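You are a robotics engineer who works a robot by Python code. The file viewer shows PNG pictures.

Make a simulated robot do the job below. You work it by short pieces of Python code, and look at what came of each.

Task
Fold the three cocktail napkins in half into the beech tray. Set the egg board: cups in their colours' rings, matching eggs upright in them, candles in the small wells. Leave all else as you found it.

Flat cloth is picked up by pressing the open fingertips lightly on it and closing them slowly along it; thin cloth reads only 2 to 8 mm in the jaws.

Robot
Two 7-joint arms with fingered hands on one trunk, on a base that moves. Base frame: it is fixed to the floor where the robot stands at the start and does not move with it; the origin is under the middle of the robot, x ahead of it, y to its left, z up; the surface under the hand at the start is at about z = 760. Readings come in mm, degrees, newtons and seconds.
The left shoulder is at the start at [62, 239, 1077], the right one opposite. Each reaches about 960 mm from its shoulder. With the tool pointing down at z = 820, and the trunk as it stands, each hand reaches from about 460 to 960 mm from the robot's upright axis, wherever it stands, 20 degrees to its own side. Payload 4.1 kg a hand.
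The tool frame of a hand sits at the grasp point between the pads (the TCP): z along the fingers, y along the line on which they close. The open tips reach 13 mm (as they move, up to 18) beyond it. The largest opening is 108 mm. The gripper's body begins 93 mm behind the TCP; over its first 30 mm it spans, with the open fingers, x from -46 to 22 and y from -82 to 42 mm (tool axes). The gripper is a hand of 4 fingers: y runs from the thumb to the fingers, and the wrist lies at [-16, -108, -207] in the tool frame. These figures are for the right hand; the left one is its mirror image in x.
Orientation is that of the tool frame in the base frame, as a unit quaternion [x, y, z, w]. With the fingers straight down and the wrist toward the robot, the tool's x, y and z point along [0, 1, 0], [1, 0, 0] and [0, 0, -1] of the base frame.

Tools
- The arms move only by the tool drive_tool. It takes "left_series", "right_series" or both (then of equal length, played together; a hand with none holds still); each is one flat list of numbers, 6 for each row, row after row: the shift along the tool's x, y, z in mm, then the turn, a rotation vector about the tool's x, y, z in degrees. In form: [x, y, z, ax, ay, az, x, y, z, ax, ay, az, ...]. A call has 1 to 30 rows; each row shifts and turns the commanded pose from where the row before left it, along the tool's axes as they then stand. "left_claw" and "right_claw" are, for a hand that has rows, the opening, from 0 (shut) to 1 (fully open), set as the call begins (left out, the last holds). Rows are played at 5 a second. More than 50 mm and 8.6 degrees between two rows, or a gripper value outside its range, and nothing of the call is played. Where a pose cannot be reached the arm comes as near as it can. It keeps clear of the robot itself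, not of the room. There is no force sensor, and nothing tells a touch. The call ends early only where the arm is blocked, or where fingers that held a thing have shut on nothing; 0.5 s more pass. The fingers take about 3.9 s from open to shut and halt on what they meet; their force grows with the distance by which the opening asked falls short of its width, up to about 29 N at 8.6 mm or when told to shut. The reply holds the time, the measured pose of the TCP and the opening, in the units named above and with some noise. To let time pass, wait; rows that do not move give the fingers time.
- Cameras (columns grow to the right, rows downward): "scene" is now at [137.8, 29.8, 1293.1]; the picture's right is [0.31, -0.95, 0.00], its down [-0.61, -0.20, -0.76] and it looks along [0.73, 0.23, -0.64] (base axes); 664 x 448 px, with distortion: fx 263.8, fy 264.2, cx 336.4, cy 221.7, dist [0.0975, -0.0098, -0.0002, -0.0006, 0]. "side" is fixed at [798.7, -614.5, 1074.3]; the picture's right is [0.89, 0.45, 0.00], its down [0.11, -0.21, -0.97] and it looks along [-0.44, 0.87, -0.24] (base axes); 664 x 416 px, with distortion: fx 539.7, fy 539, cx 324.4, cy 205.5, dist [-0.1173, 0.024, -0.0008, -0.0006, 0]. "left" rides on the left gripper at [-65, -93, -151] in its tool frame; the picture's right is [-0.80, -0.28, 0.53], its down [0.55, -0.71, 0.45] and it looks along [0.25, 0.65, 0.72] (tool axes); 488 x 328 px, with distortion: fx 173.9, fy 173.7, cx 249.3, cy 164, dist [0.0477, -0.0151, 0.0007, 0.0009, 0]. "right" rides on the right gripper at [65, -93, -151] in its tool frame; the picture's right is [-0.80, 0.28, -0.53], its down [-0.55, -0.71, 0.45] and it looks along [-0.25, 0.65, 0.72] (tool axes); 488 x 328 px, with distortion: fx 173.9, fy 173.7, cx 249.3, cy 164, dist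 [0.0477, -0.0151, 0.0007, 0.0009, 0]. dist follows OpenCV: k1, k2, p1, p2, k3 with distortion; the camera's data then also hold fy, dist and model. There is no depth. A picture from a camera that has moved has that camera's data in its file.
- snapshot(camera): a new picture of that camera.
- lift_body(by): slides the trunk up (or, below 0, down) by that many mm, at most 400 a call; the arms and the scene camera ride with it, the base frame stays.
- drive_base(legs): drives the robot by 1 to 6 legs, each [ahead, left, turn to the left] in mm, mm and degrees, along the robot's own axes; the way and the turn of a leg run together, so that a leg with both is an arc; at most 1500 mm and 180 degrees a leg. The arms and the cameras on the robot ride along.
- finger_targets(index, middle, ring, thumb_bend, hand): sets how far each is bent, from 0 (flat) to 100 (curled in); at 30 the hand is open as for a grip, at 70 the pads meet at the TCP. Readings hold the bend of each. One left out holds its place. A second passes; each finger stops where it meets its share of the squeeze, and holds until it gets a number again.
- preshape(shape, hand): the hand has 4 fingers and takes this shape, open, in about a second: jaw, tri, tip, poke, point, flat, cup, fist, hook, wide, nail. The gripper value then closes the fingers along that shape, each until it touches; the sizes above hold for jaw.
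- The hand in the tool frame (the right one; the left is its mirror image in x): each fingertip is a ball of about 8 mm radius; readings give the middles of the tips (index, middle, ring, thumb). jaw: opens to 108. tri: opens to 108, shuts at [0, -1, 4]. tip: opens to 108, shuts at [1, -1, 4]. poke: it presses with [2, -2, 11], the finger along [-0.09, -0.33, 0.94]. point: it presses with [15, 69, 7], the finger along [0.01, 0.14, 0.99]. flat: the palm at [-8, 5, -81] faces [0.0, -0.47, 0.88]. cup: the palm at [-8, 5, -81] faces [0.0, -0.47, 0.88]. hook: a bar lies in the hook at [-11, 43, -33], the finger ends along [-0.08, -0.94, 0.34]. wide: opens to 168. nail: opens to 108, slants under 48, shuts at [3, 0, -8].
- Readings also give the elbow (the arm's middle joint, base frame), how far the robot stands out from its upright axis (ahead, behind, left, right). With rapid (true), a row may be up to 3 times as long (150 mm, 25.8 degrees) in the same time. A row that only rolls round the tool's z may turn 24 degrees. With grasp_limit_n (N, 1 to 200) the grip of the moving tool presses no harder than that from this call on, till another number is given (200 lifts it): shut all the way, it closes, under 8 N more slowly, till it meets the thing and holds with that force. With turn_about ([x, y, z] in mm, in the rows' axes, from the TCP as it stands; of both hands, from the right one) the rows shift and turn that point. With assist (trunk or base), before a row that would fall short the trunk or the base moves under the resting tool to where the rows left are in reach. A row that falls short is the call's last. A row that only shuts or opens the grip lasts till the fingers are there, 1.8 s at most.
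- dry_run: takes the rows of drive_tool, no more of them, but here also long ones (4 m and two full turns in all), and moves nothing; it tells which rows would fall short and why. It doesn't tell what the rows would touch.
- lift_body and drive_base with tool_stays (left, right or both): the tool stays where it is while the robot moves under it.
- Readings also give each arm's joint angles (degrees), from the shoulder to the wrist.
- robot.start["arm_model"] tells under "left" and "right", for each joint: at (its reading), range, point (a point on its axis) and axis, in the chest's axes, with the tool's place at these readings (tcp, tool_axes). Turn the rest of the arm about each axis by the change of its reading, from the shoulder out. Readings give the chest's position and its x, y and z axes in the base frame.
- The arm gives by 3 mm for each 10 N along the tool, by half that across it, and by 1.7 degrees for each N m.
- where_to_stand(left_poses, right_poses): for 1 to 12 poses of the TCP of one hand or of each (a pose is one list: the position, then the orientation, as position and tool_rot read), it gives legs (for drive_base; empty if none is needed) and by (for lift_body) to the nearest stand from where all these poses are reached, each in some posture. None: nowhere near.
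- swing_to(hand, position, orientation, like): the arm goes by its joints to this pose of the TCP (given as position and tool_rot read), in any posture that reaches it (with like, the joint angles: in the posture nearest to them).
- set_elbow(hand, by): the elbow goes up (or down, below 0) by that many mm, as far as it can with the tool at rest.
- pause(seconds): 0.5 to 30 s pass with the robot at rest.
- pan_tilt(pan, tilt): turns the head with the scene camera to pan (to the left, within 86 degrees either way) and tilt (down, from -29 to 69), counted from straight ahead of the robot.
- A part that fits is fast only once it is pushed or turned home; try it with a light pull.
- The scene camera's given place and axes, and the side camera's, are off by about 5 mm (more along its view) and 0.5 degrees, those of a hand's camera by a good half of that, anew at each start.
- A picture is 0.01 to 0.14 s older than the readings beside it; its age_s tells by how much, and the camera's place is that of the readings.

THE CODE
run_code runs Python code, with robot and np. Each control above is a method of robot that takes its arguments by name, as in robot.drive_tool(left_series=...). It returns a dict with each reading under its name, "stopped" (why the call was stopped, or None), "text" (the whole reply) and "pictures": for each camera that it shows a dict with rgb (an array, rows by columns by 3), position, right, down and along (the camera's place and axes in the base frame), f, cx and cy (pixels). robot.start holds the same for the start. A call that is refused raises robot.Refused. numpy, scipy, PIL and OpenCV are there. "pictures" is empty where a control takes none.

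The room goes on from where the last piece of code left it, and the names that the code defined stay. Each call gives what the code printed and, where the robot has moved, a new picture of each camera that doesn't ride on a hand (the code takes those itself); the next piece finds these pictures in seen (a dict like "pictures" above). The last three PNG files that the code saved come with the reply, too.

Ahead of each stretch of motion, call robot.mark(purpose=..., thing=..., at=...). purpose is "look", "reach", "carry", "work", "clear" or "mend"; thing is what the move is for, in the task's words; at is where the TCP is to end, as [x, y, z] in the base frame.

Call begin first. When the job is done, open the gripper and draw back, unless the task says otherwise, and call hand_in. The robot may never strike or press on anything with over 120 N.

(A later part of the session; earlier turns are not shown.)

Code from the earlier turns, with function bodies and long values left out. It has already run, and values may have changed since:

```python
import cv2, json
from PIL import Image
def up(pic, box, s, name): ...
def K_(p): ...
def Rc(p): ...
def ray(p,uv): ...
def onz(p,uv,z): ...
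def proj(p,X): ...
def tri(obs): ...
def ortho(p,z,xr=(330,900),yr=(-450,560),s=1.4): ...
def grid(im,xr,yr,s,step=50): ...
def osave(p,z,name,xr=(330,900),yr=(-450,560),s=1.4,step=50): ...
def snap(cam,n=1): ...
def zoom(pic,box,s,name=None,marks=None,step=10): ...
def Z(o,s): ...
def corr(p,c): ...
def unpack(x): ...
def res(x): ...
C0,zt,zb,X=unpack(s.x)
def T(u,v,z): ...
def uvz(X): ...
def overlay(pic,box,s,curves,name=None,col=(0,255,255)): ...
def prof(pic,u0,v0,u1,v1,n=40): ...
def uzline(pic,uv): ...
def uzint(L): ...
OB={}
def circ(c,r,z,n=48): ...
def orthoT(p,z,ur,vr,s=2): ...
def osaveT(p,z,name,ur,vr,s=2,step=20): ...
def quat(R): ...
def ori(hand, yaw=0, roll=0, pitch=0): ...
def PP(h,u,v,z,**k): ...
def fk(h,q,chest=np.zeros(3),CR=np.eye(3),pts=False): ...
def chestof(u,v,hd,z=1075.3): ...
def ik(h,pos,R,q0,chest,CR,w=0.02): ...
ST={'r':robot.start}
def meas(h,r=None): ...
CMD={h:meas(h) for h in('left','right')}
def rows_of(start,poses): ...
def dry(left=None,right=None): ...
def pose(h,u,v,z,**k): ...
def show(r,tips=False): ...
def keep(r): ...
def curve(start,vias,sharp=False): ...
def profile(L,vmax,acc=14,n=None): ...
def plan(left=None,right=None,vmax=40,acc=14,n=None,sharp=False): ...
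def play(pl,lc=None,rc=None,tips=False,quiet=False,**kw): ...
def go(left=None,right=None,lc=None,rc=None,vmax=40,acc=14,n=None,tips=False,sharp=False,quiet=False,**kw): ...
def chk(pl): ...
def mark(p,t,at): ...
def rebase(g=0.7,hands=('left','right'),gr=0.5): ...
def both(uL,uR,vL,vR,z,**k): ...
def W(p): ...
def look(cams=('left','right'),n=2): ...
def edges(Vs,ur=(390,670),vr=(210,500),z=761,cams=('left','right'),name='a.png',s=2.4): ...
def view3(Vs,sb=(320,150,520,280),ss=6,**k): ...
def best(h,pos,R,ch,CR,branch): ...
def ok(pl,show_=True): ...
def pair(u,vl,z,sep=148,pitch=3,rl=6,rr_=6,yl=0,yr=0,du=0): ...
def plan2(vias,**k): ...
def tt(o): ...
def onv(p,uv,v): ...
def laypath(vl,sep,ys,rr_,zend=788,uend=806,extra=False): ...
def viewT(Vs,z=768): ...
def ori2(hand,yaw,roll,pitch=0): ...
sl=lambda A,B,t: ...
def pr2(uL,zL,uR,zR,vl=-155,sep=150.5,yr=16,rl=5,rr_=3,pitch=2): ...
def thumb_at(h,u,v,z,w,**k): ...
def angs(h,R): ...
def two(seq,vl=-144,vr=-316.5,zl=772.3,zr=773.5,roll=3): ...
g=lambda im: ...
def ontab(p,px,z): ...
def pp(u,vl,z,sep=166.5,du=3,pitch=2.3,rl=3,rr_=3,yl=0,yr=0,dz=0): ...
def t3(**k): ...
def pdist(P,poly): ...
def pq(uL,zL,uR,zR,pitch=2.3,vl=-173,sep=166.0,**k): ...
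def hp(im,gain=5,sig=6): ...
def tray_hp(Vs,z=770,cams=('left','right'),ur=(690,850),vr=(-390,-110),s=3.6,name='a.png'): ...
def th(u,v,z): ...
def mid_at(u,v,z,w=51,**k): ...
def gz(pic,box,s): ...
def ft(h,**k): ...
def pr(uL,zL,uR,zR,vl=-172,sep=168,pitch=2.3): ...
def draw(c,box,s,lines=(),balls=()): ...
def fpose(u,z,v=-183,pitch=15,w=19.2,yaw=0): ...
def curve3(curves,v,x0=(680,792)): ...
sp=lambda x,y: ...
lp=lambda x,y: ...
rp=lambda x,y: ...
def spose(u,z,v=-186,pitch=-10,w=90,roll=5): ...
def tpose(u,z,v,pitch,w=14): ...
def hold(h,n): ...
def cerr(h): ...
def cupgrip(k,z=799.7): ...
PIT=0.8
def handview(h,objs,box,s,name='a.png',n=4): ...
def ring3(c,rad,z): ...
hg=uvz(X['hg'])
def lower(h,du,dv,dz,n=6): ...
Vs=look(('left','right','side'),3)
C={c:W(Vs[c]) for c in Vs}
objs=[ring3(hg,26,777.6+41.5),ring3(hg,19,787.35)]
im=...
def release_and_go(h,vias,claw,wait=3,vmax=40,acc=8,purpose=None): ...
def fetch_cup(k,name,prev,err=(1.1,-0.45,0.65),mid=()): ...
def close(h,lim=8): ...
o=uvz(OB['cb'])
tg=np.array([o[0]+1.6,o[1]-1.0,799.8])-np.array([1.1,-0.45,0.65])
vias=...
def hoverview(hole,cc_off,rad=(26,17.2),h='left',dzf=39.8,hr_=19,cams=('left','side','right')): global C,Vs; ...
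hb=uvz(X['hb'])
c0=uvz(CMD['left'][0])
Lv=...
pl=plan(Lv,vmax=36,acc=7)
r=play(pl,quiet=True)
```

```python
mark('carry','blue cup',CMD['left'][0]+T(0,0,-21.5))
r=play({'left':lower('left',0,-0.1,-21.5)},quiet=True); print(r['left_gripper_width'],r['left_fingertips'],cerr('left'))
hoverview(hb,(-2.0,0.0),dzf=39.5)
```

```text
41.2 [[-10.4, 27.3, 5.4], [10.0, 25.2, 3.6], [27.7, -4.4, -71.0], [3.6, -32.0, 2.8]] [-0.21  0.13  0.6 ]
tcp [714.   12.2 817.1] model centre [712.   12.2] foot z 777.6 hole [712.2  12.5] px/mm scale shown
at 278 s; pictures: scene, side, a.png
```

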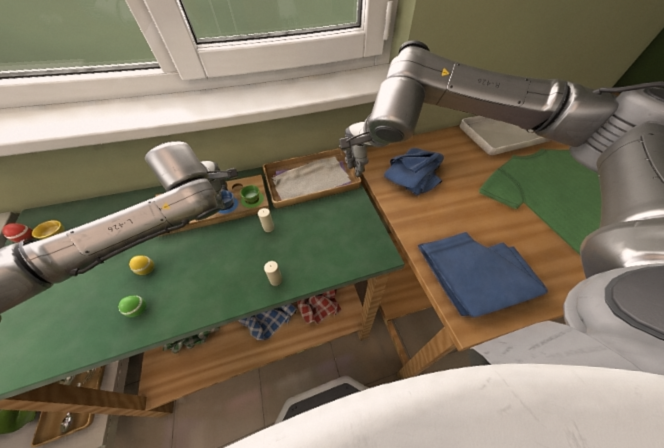

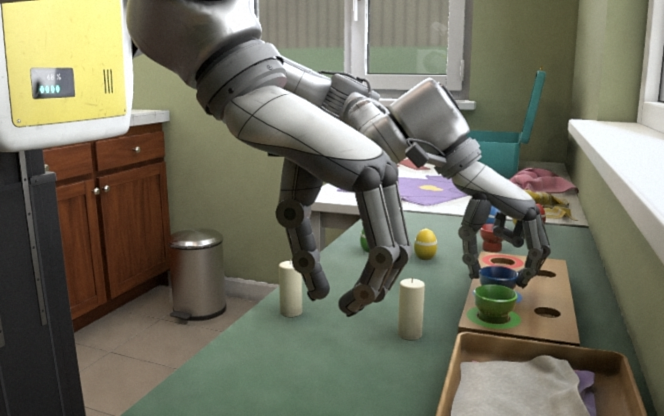

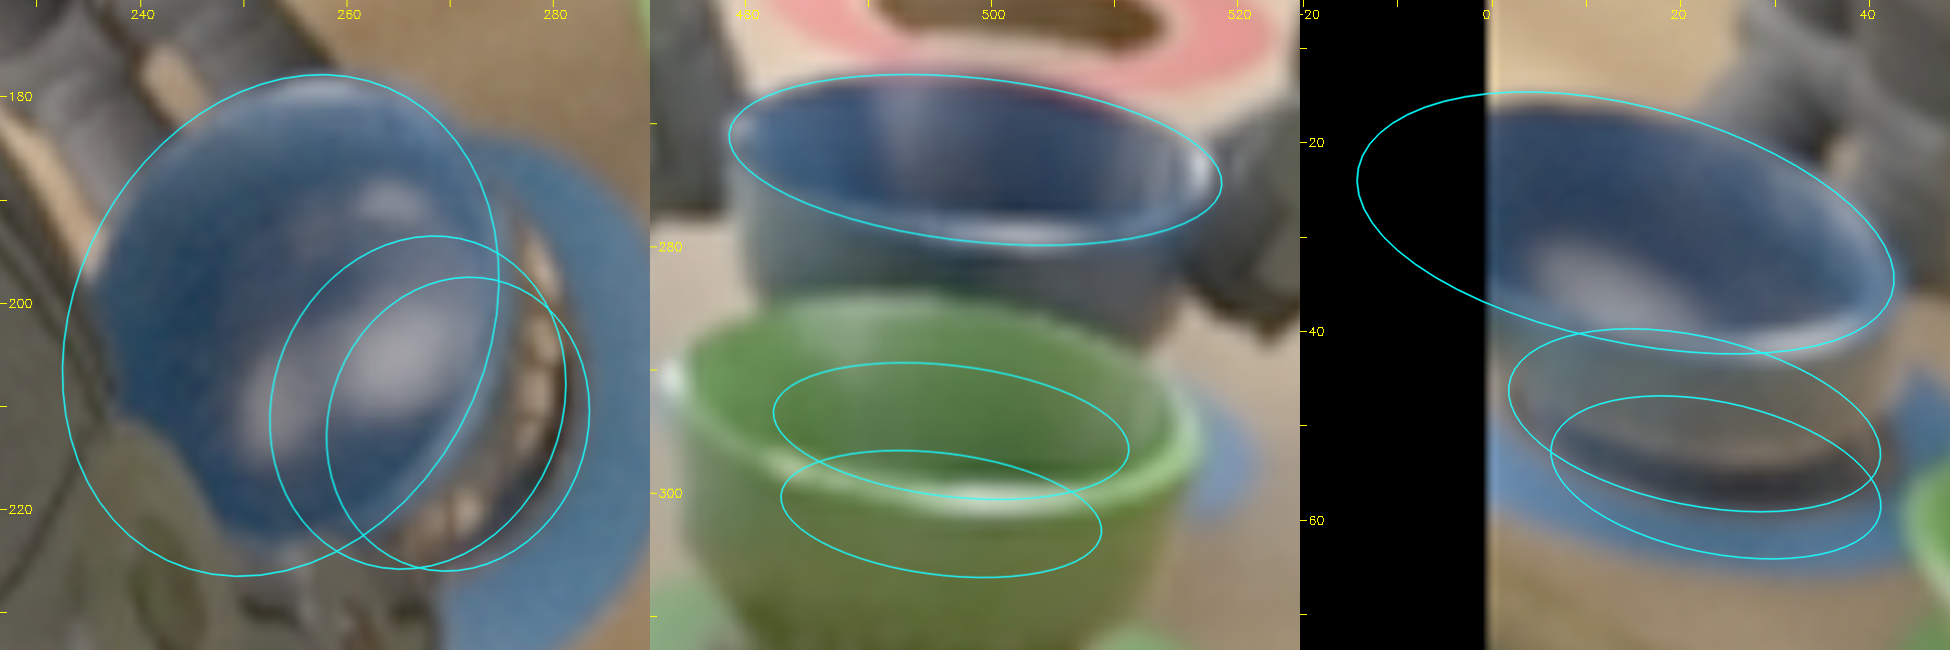

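```python
mark('clear','blue cup',CMD['left'][0]+T(0,0,20))
o=uvz(OB['cy']); tg=np.array([o[0]+1.8,o[1]-0.3,799.6])-np.array([0.8,0.3,0.5]); c0=uvz(CMD['left'][0]); YW=12
vias=[pose('left',c0[0],c0[1]+2,c0[2]+24,pitch=PIT),pose('left',719,100,853,pitch=PIT,yaw=2),pose('left',735,340,852,pitch=PIT,yaw=10),pose('left',tg[0]-1,tg[1]-5,830,pitch=PIT,yaw=YW),pose('left',tg[0],tg[1],813,pitch=PIT,yaw=YW),pose('left',*tg,pitch=PIT,yaw=YW)]
pl=plan(vias,vmax=42,acc=7); print(len(pl['left']),ok(pl))
r=play({'left':hold('left',2)},lc=66/108,quiet=True); print(r['left_gripper_width'],r['time'])
mark('reach','yellow cup',T(*tg))
r=play(pl,quiet=True); print(uvz(meas('left')[0]),cerr('left'))
def eggmodel(c,zc=None,r=20,h=53):
    return [ring3(c,rad,760+z) for rad,z in((20,23),(15,40),(8,50))]
Vl=handview('left',[ring3(o,26,801.5),ring3(o,17.2,760)]+eggmodel(uvz(OB['eb'])),(180,130,360,328),5,n=2)
```

```text
17 True
66.4 280.0
[746.05 411.97 799.9 ] [ 1.12 -0.22  0.8 ]
at 285 s; pictures: scene, side, a.png
```

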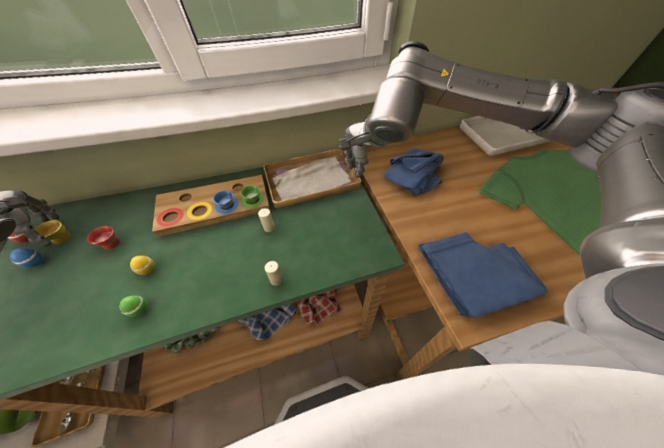

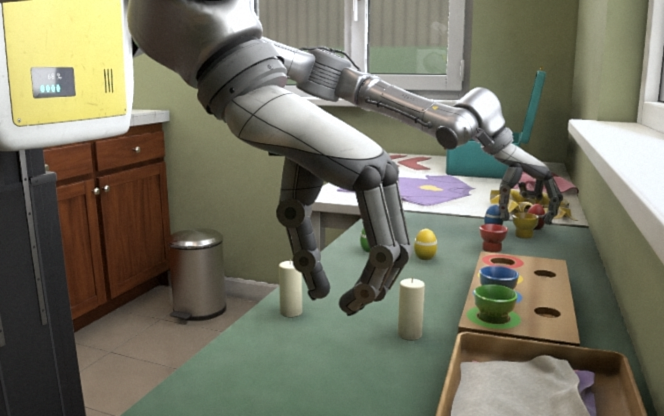

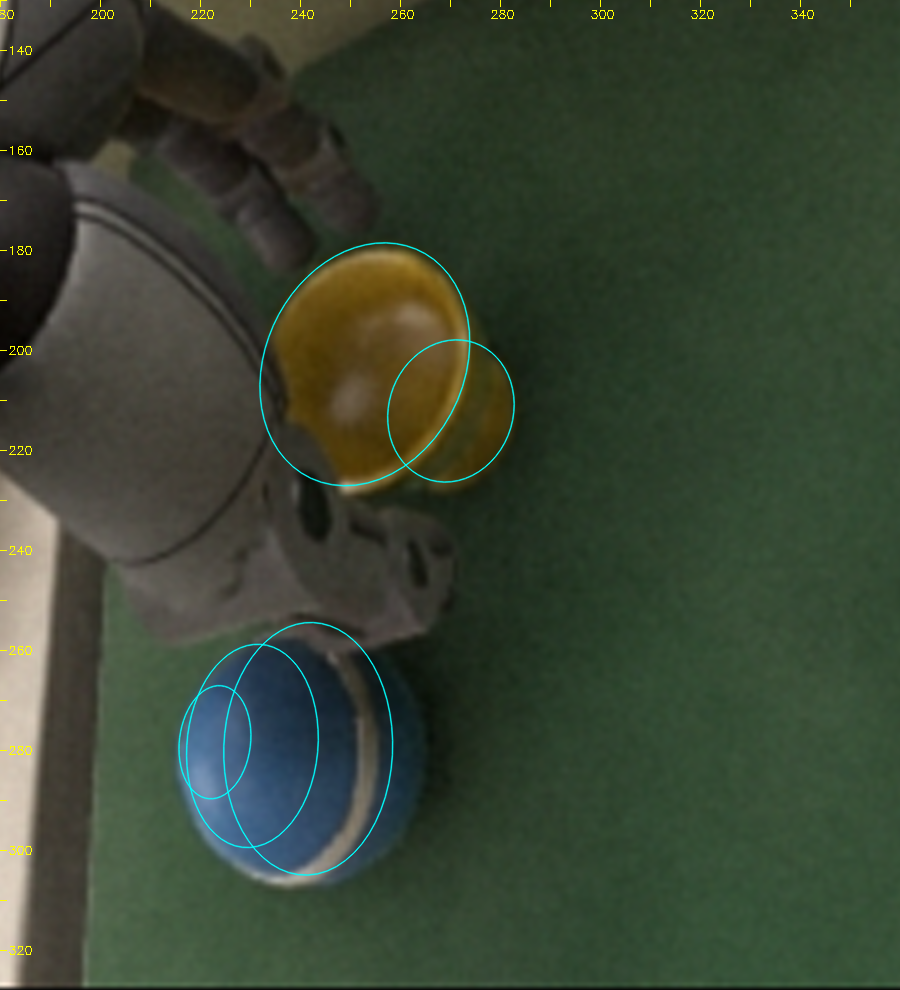

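```python
mark('reach','yellow cup',CMD['left'][0]); close('left')
hy=uvz(X['hy']); c0=uvz(CMD['left'][0])
Lv=[pose('left',c0[0],c0[1]-2,826,pitch=PIT,yaw=YW),pose('left',742,375,853,pitch=PIT,yaw=10),pose('left',730,250,858,pitch=PIT,yaw=4),pose('left',716,105,848,pitch=PIT),pose('left',714.2,84.5,838,pitch=PIT)]
pl=plan(Lv,vmax=40,acc=7); print(len(pl['left']),ok(pl))
mark('carry','yellow cup',T(714.2,84.5,838))
r=play(pl,quiet=True); print(r['left_gripper_width'],r['left_fingertips'],cerr('left'))
hoverview(hy,(-2.0,0.0),dzf=39.9,cams=('left','side','scene'))
```

```text
grip 43.2 [[-8.4, 28.0, 3.5], [10.0, 29.0, 2.5], [27.1, -8.6, -64.4], [3.2, -30.5, 2.9]] 286.2
15 True
42.0 [[-9.9, 26.8, 4.9], [9.1, 27.9, 4.0], [26.6, -5.3, -70.7], [3.3, -31.7, 3.4]] [ 0.49  0.36 -0.2 ]
tcp [714.7  84.9 837.8] model centre [712.7  84.9] foot z 797.9 hole [712.2  84.7] px/mm scale shown
at 290 s; pictures: scene, side, a.png
```

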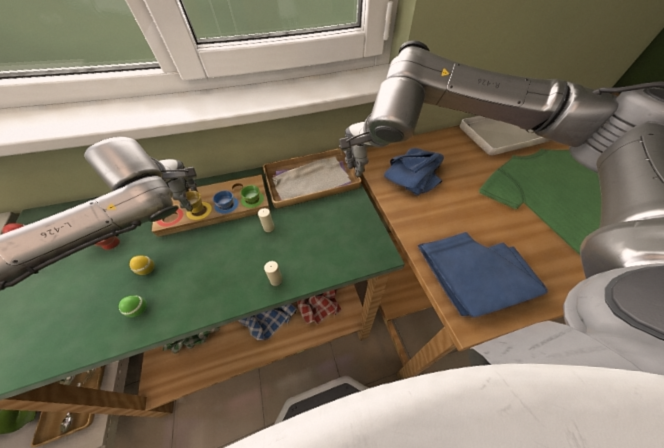

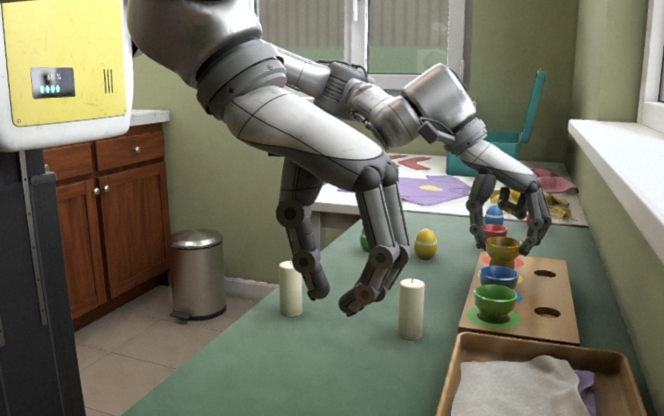

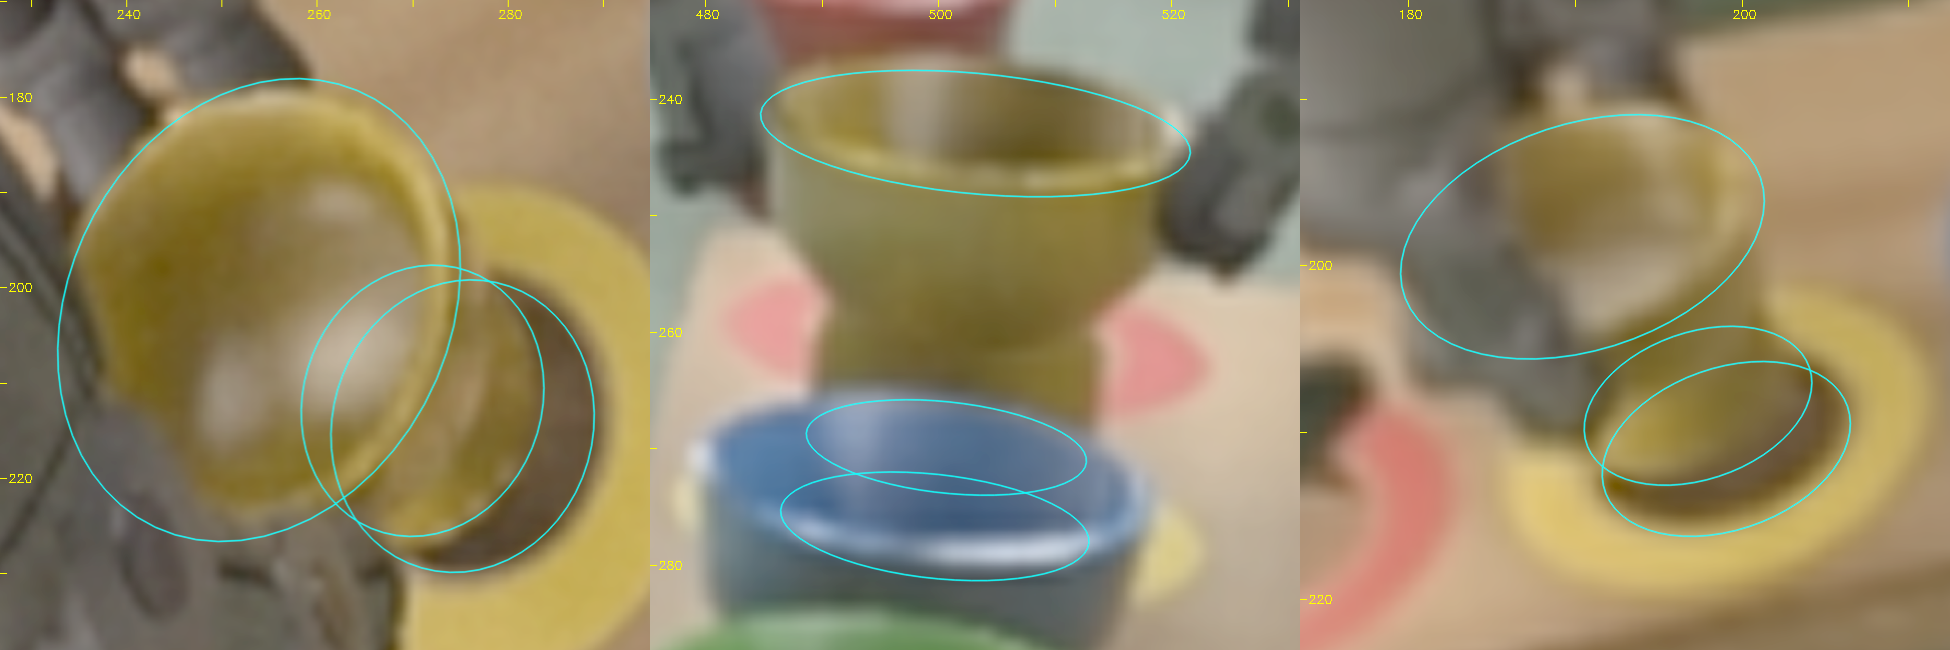

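```python
mark('carry','yellow cup',CMD['left'][0]+T(-0.5,-1.2,-20.8))
r=play({'left':lower('left',-0.5,-1.2,-20.8)},quiet=True); print(r['left_gripper_width'],r['left_fingertips'],cerr('left'))
hoverview(hy,(-2.0,1.0),dzf=39.5,cams=('left','side','scene'))
```

```text
42.0 [[-9.9, 26.8, 4.9], [9.1, 27.9, 4.0], [26.6, -5.3, -70.7], [3.3, -31.7, 3.4]] [0.23 0.13 0.3 ]
tcp [713.9  83.4 817.5] model centre [711.9  84.4] foot z 778.0 hole [712.2  84.7] px/mm scale shown
at 292 s; pictures: scene, side, a.png
```

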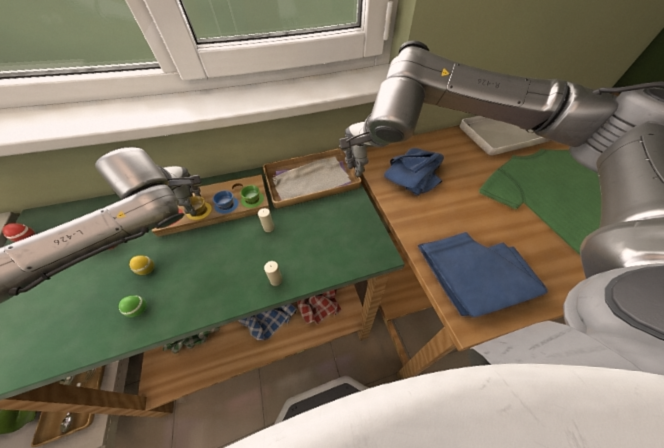

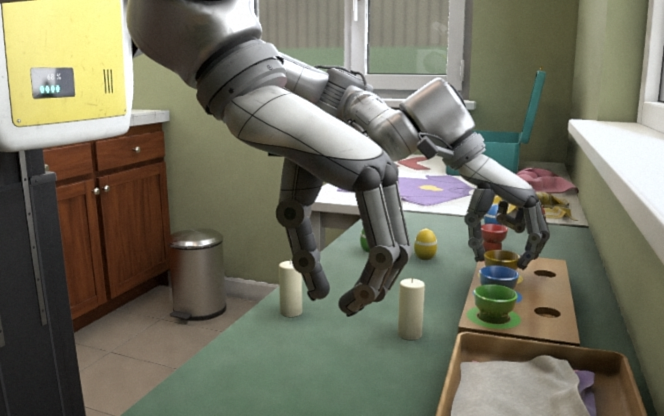

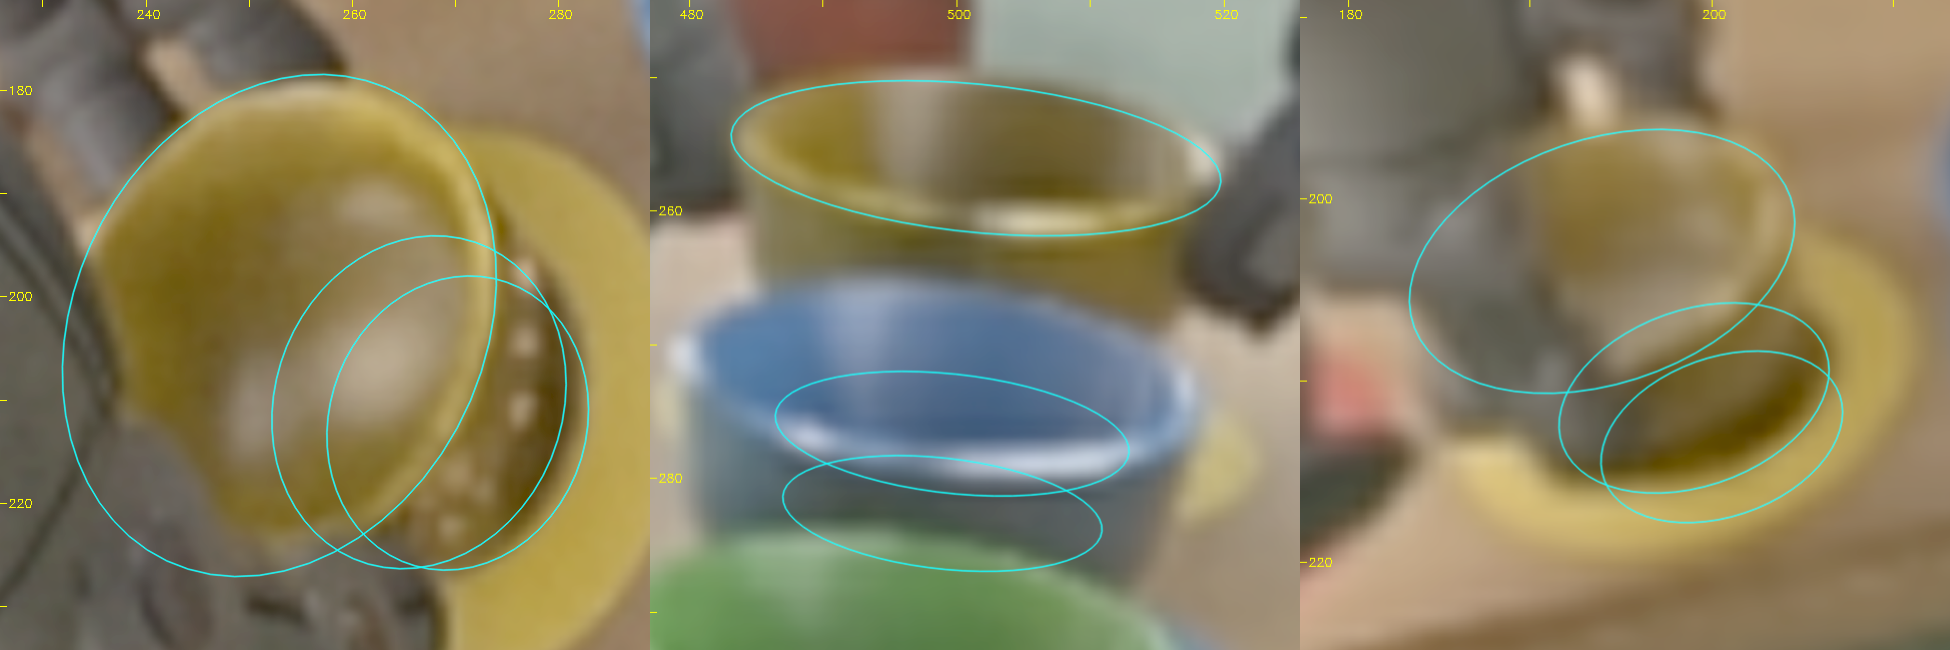

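```python
mark('clear','yellow cup',CMD['left'][0]+T(0,0,20))
o=uvz(OB['cr']); tg=np.array([o[0]+1.8,o[1]-0.6,799.6])-np.array([0.6,0.4,0.5]); c0=uvz(CMD['left'][0])
vias=[pose('left',c0[0],c0[1]+2,c0[2]+24,pitch=PIT),pose('left',704,170,848,pitch=PIT),pose('left',tg[0]+1,tg[1]-10,828,pitch=PIT),pose('left',tg[0],tg[1],812,pitch=PIT),pose('left',*tg,pitch=PIT)]
pl=plan(vias,vmax=36,acc=6); print(len(pl['left']),ok(pl))
r=play({'left':hold('left',2)},lc=66/108,quiet=True); print(r['left_gripper_width'],r['time'])
mark('reach','red cup',T(*tg))
r=play(pl,quiet=True); print(uvz(meas('left')[0]),cerr('left'))
assert not r.get('stopped') and np.abs(uvz(meas('left')[0])[:2]-o[:2]-[1.8,-0.6]).max()<2
close('left')
hr=uvz(X['hr']); c0=uvz(CMD['left'][0])
Lv=[pose('left',c0[0]+1,c0[1]-2,826,pitch=PIT),pose('left',698,265,844,pitch=PIT),pose('left',712,175,845,pitch=PIT),pose('left',714.1,156.3,838,pitch=PIT)]
pl=plan(Lv,vmax=32,acc=6); print(len(pl['left']),ok(pl))
mark('carry','red cup',T(714.1,156.3,838))
r=play(pl,quiet=True); print(r['left_gripper_width'],r['left_fingertips'],cerr('left'))
hoverview(hr,(-2.0,0.3),dzf=39.6,cams=('left','side','scene'))
```

```text
13 True
66.0 293.7
[689.44 299.07 800.1 ] [0.76 0.33 1.  ]
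grip 41.6 [[-9.4, 28.5, 4.5], [9.0, 26.8, 3.6], [27.1, -7.6, -64.4], [3.5, -33.1, 3.2]] 299.1
11 True
42.0 [[-9.4, 28.5, 4.5], [9.0, 26.8, 3.6], [26.0, -3.9, -71.4], [3.5, -33.1, 3.2]] [ 0.14 -0.1   0.5 ]
tcp [714.2 156.2 838.5] model centre [712.2 156.5] foot z 798.9 hole [712.3 157. ] px/mm scale shown
at 302 s; pictures: scene, side, a.png
```

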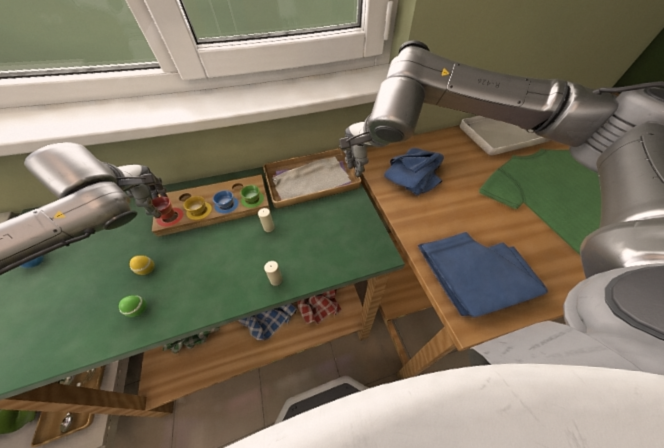

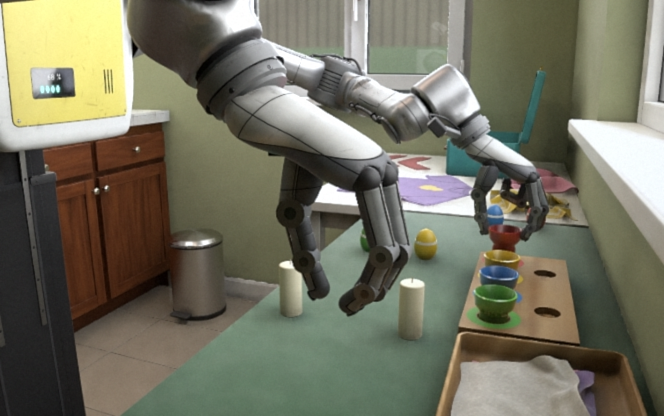

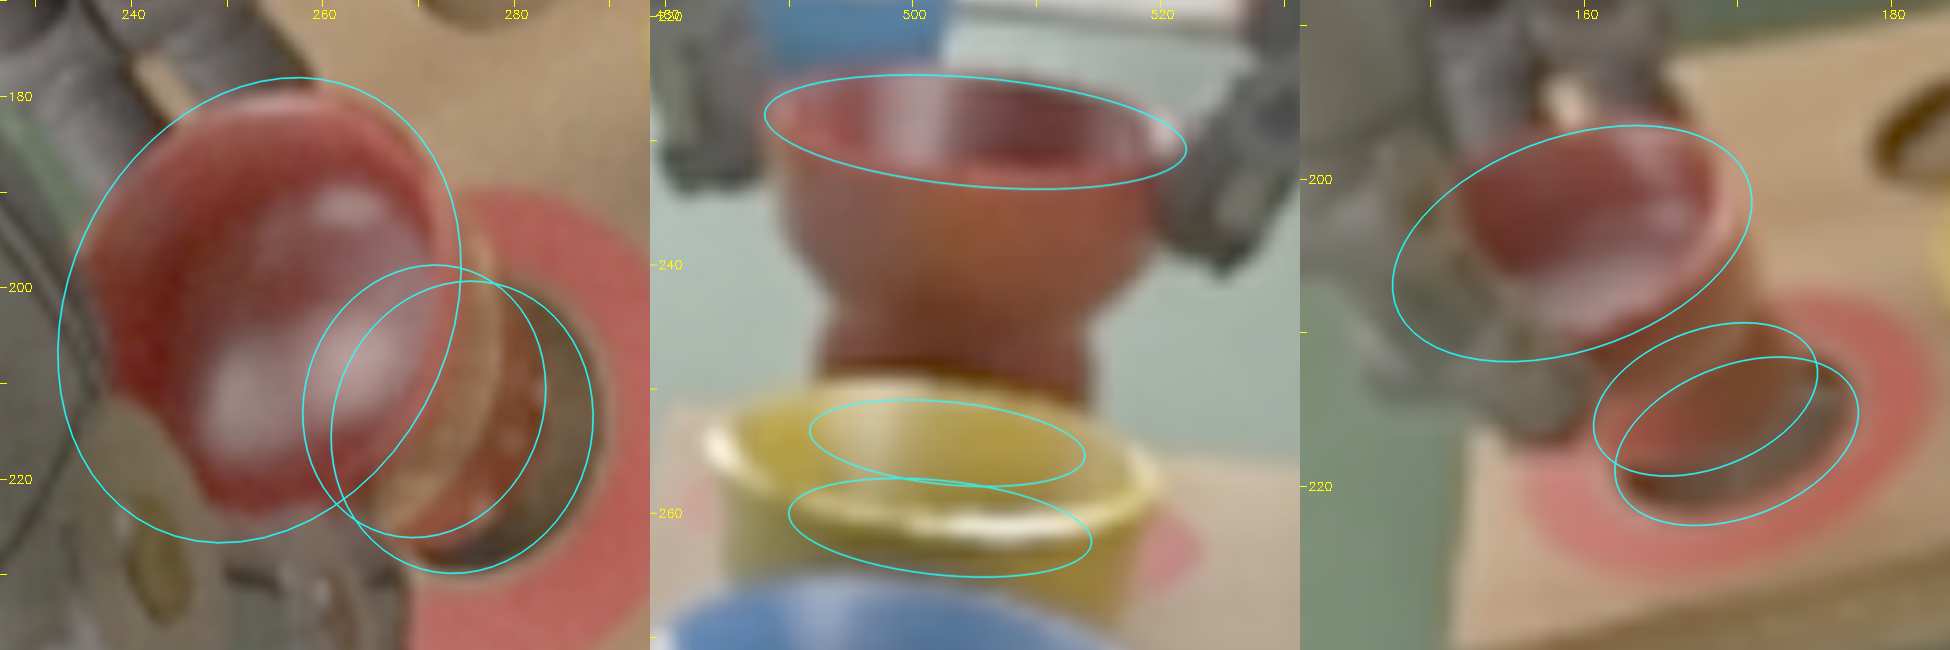

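```python
mark('carry','red cup',CMD['left'][0]+T(0.4,-0.6,-21.2))
r=play({'left':lower('left',0.4,-0.6,-21.2)},quiet=True); print(r['left_gripper_width'],r['left_fingertips'],cerr('left'))
hoverview(hr,(-2.5,1.0),dzf=39.8,cams=('left','side','scene'))
# egg profile from the side camera (yellow egg) and cup interior
Vsd=snap('side',10); Cs=W(Vsd)
ey=uvz(OB['ey']); eg=uvz(OB['eg'])
ims=[overlay(Cs,(405,220,447,266),16,[np.array([T(ey[0],ey[1],z) for z in(760,813)])]+[np.array([T(ey[0]-20,ey[1],z),T(ey[0]+20,ey[1],z)]) for z in(760,773,783,793,803,813)])]
ims.append(overlay(Cs,(466,278,526,324),16,[ring3(hg,26,819.1),ring3(hg,22.5,819.1)]))
Image.fromarray(np.hstack(ims)).save('b.png')
```

```text
42.0 [[-9.4, 28.5, 4.5], [9.0, 26.8, 3.6], [26.0, -3.9, -71.4], [3.5, -33.1, 3.2]] [-0.4   0.11  0.7 ]
tcp [714.1 155.8 817.5] model centre [711.6 156.8] foot z 777.7 hole [712.3 157. ] px/mm scale shown
at 304 s; pictures: scene, side, a.png, b.png
```

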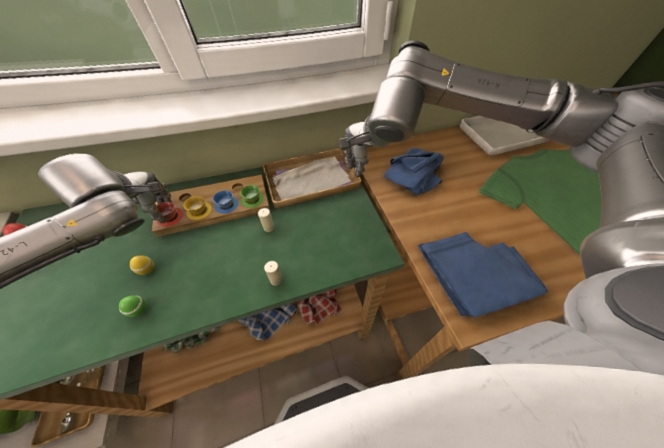

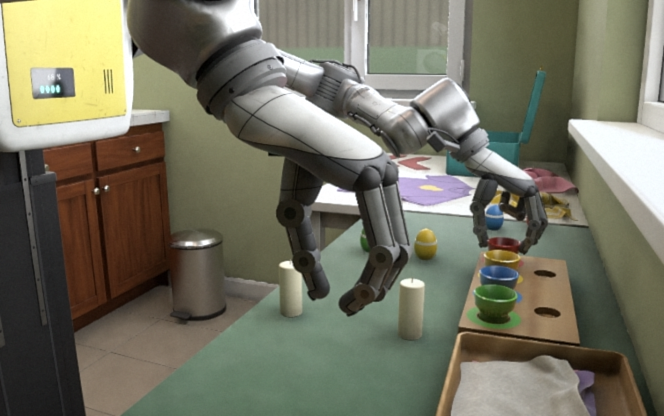

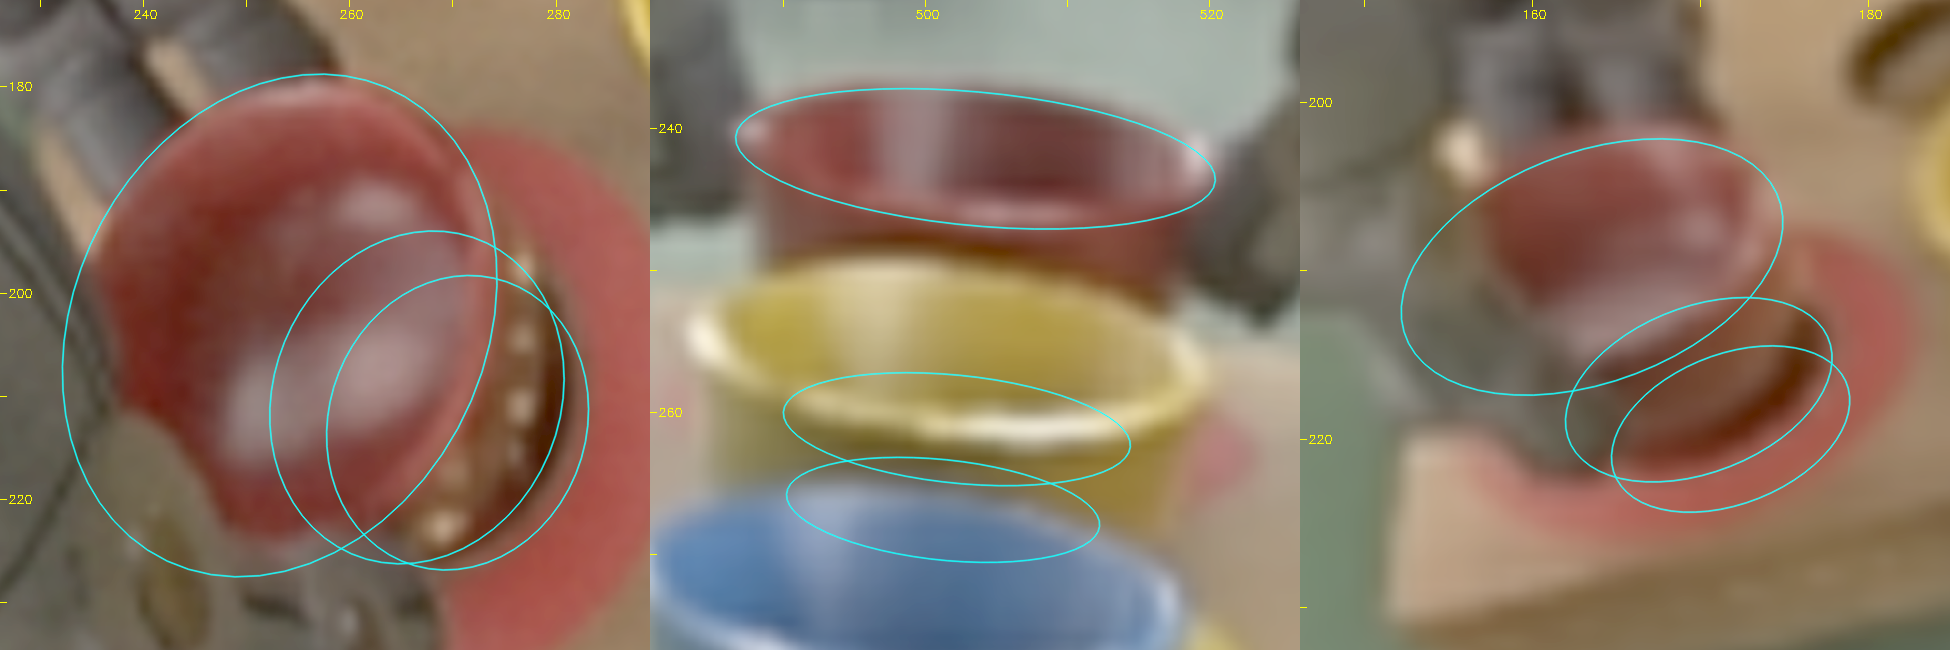

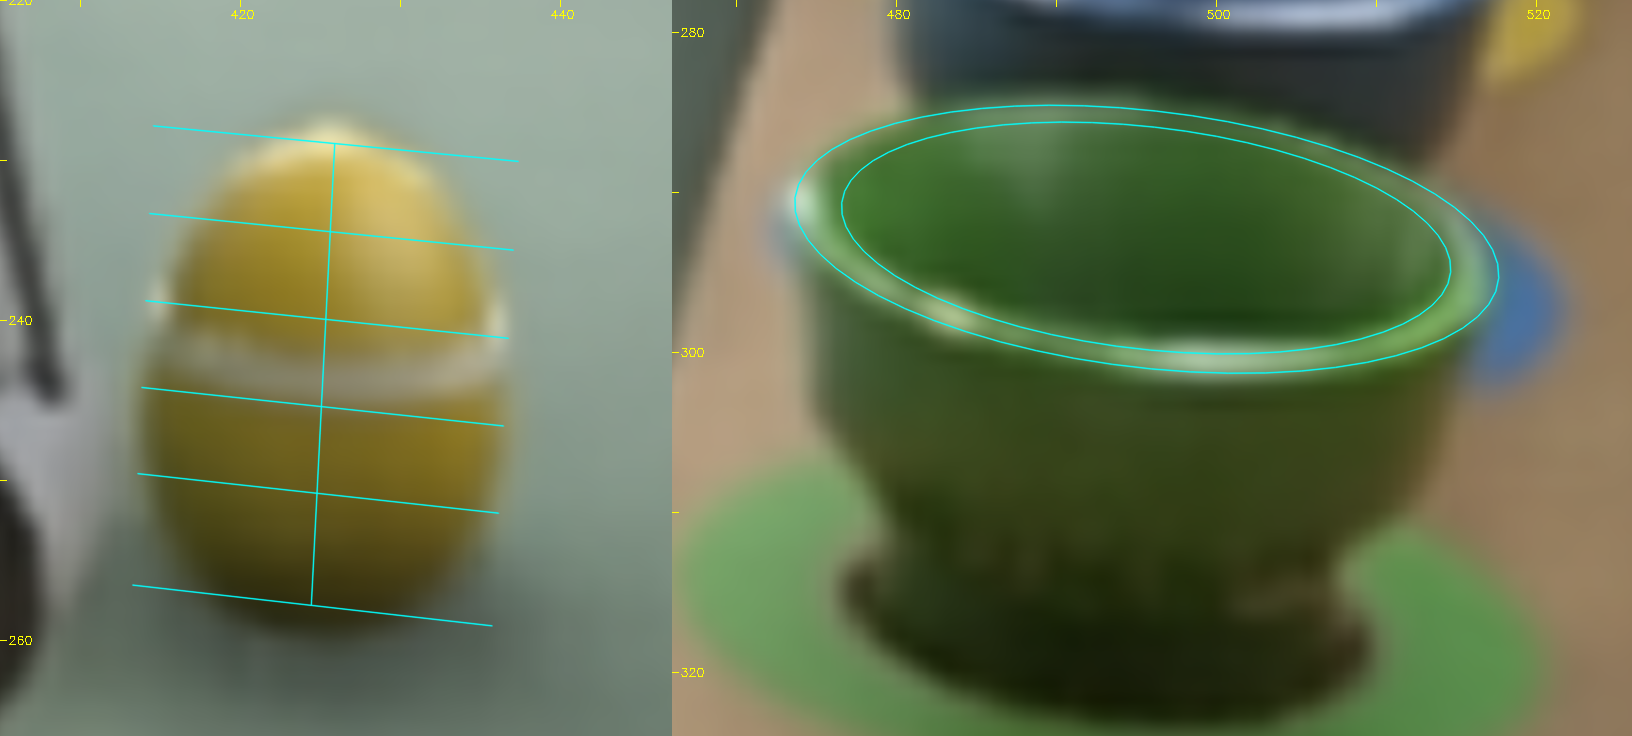

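```python
ch,CR=chestof(5,-115,6,1171.5)
for yw in(0,-15,-30):
    q,e=ik('left',*pose('left',479,215,796,pitch=PIT,yaw=yw),np.array(ST['r']['left_joint angles']),ch,CR); print(yw,q.round(0),round(e,2))
def eggpose(k,yaw=0,err=(0.6,0.3,0.6),z=796.2,off=(1.6,-0.5)):
    o=uvz(OB[k]); c_,s_=np.cos(np.radians(yaw)),np.sin(np.radians(yaw))
    return np.array([o[0]+off[0]*c_-off[1]*s_,o[1]+off[0]*s_+off[1]*c_,z])-np.array(err)
EP=[(10,0),(16,5),(19.5,13),(20.5,21),(19.7,30),(18,35),(14.5,43),(8,51)]
def eggsil(c,z0,cam):
    P_=np.vstack([ring3(c,rad,z0+h_) for rad,h_ in EP+[(1,54.5)]]); q=proj(cam,P_); hull=cv2.convexHull(q.astype(np.float32),returnPoints=False)[:,0]
    return [P_[np.r_[hull,hull[:1]]],ring3(c,19.9,z0+29.5)]
YW=-20; tg=eggpose('eg',YW); c0=uvz(CMD['left'][0])
vias=[pose('left',c0[0]-1,c0[1],c0[2]+24,pitch=PIT),pose('left',670,165,858,pitch=PIT,yaw=-3),pose('left',560,198,862,pitch=PIT,yaw=-13),pose('left',tg[0]+8,tg[1]-1,842,pitch=PIT,yaw=YW),pose('left',tg[0],tg[1],815,pitch=PIT,yaw=YW),pose('left',*tg,pitch=PIT,yaw=YW)]
pl=plan(vias,vmax=34,acc=6); print(len(pl['left']))
if ok(pl):
    mark('clear','red cup',CMD['left'][0]+T(0,0,20))
    r=play({'left':hold('left',2)},lc=60/108,quiet=True); print(r['left_gripper_width'],r['time'])
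    mark('reach','green egg',T(*tg))
    r=play(pl,tips=True)
    Vs=look(('left','side'),3); C={c:W(Vs[c]) for c in Vs}; o=uvz(OB['eg'])
    Image.fromarray(np.hstack([overlay(C['left'],(215,160,305,250),8,eggsil(o,760,C['left'])),overlay(C['side'],(340,205,400,265),12,eggsil(o,760,C['side']))])).save('a.png')
```

```text
0 [ 18.  78. -58. 136.  13. -60.  81.] 0.01
-15 [ 20.  83. -60. 133.  16. -45.  69.] 0.01
-30 [ 25.  86. -66. 131.  24. -32.  53.] 0.01
15
60.0 305.7
left uvz [478.66 215.65 795.9 ] err [-0.18  1.74  0.3 ] rot [ 0.09 -0.04  0.03] w 60.0 bend [48.0, 48.0, 95.0, 48.0] elbow [ 156.  502. 1114.] q [ 18.  83. -58. 134.  19. -43.  63.]
   tips [[-9.5, 38.0, 4.2], [8.8, 37.6, 5.6], [28.0, -8.1, -59.5], [3.5, -37.8, 2.8]] 
   -> [[511.2, 193.7, 792.2], [517.1, 211.1, 790.8], [479.8, 244.9, 855.3], [444.4, 231.8, 792.6]]
right uvz [ 609.87 -339.31  919.8 ] err [-0.13  0.69 -0.2 ] rot [-0.23 -0.29 -0.41] w 14.4 bend [64.0, 64.0, 64.0, 64.0] elbow [ 330. -645. 1119.] q [  54.   65.  -47.  114. -129.   77. -122.]
   tips [[9.2, 14.7, 5.8], [-9.2, 14.9, 4.8], [-27.5, 16.0, 0.9], [0.3, -16.5, 3.3]] 
   -> [[624.8, -330.2, 914.3], [624.8, -348.6, 915.4], [625.7, -366.9, 919.4], [593.5, -338.9, 916.1]]
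t 309.0 base [16.7, -113.7, 6.0] chest [23.3, -107.4, 1171.4]
at 309 s; pictures: scene, side, a.png
```

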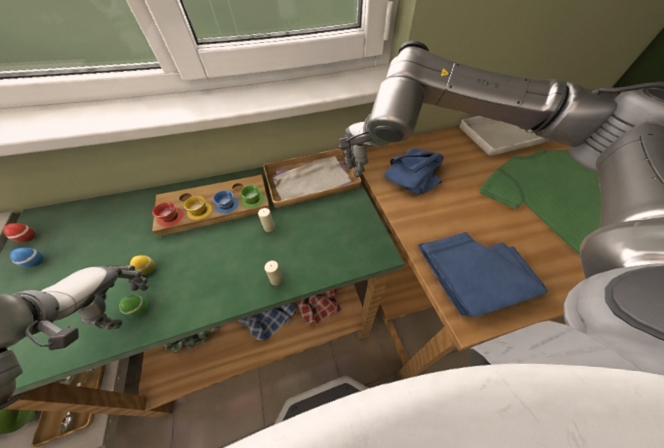

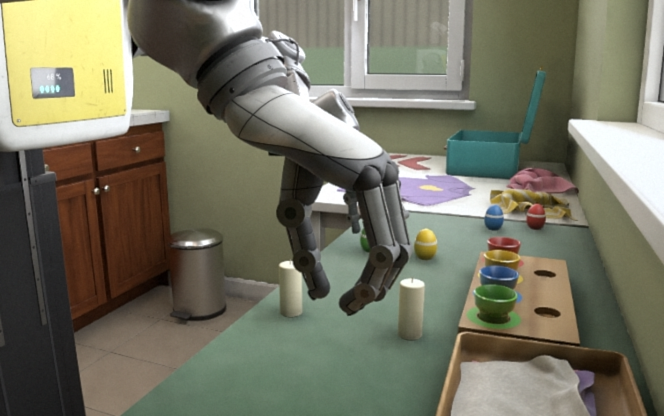

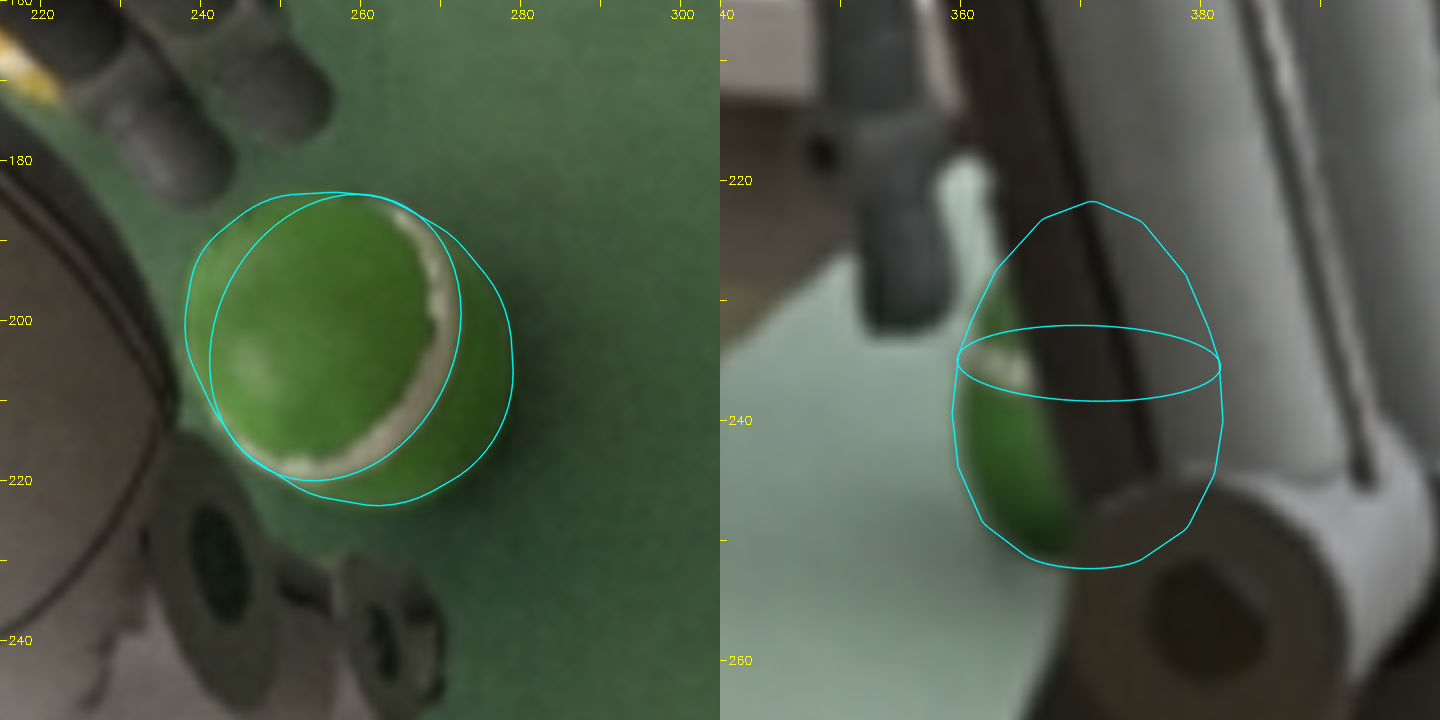

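```python
CMD_=(CMD['left'][0]+T(0.7,-1.3,0.4),CMD['left'][1])
r=play({'left':[CMD_,CMD_]},lc=0,grasp_limit_n=8,tips=True)
Vs=look(('left',),3); C={c:W(Vs[c]) for c in Vs}
overlay(C['left'],(215,160,305,250),9,eggsil(o,760,C['left']),'a.png')
```

```text
left uvz [478.88 213.91 796.1 ] err [-0.66  1.31  0.1 ] rot [ 0.09 -0.04  0.03] w 41.2 bend [55.0, 56.0, 95.0, 53.0] elbow [ 157.  501. 1112.] q [ 18.  83. -58. 134.  19. -43.  63.]
   tips [[-9.9, 27.0, 4.9], [8.0, 26.3, 5.2], [28.0, -8.1, -59.5], [2.3, -29.5, 2.3]] 
   -> [[500.9, 195.4, 791.6], [506.4, 212.4, 791.3], [480.0, 243.2, 855.5], [452.0, 226.1, 793.4]]
right uvz [ 609.76 -339.4   919.8 ] err [-0.24  0.6  -0.2 ] rot [-0.23 -0.29 -0.41] w 14.4 bend [64.0, 64.0, 64.0, 64.0] elbow [ 330. -645. 1119.] q [  54.   65.  -47.  114. -129.   77. -122.]
   tips [[9.2, 14.7, 5.8], [-9.2, 14.9, 4.8], [-27.5, 16.0, 0.9], [0.3, -16.5, 3.3]] 
   -> [[624.7, -330.3, 914.3], [624.7, -348.7, 915.4], [625.6, -367.0, 919.4], [593.3, -339.0, 916.1]]
t 309.9 base [16.7, -113.7, 6.0] chest [23.2, -107.4, 1171.4]
at 310 s; pictures: scene, side, a.png
```

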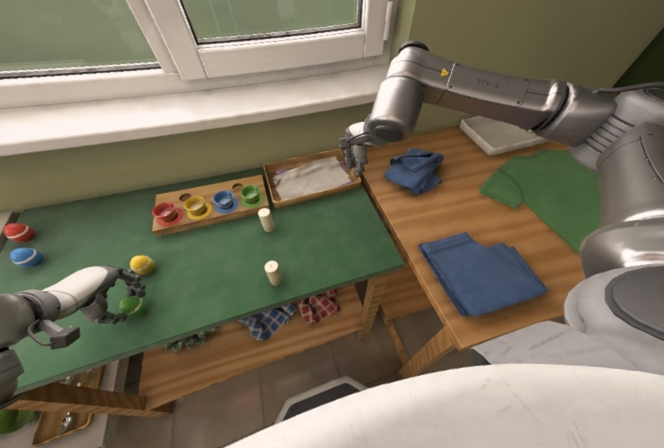

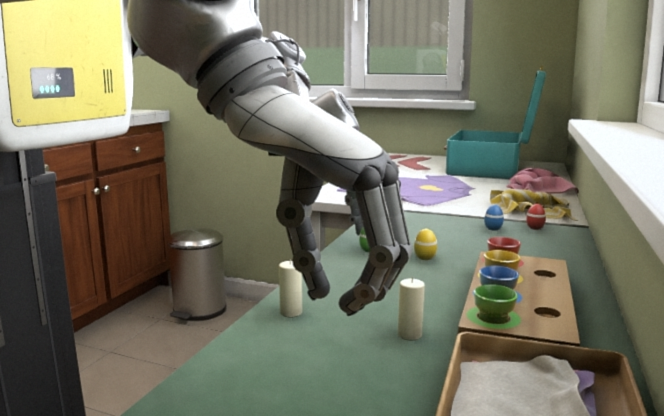

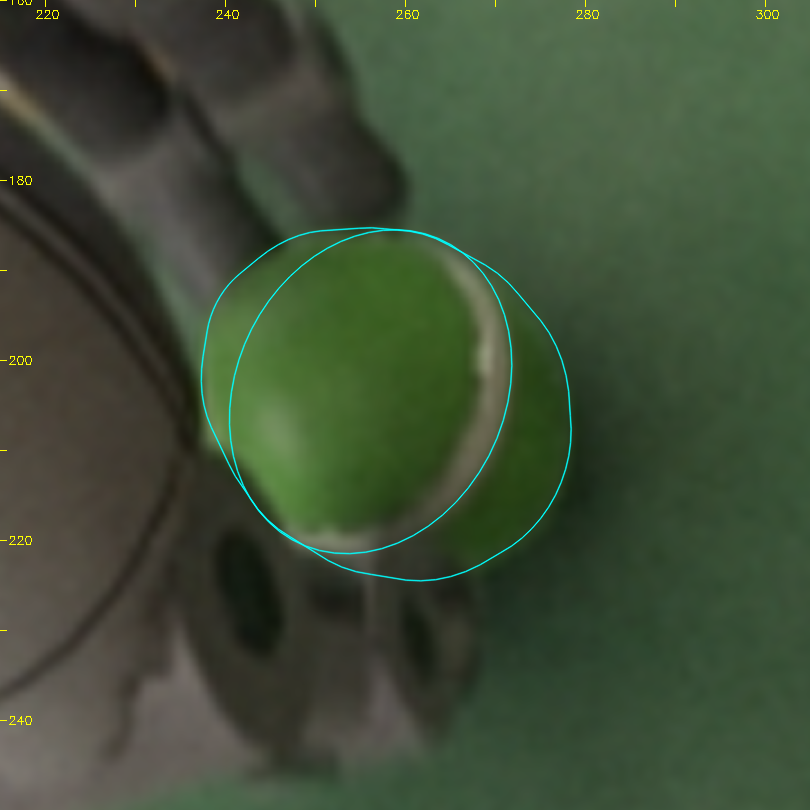

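```python
r=close('left')
Vs=look(('left',),3); C={c:W(Vs[c]) for c in Vs}
overlay(C['left'],(215,160,305,250),9,eggsil(o,760,C['left']),'a.png'); print(uvz(meas('left')[0]))
```

```text
grip 28.8 [[-9.2, 19.9, 4.0], [9.1, 19.8, 4.1], [27.6, -7.4, -64.6], [1.8, -25.6, 2.8]] 310.9
[478.99 214.   796.2 ]
at 311 s; pictures: scene, side, a.png
```

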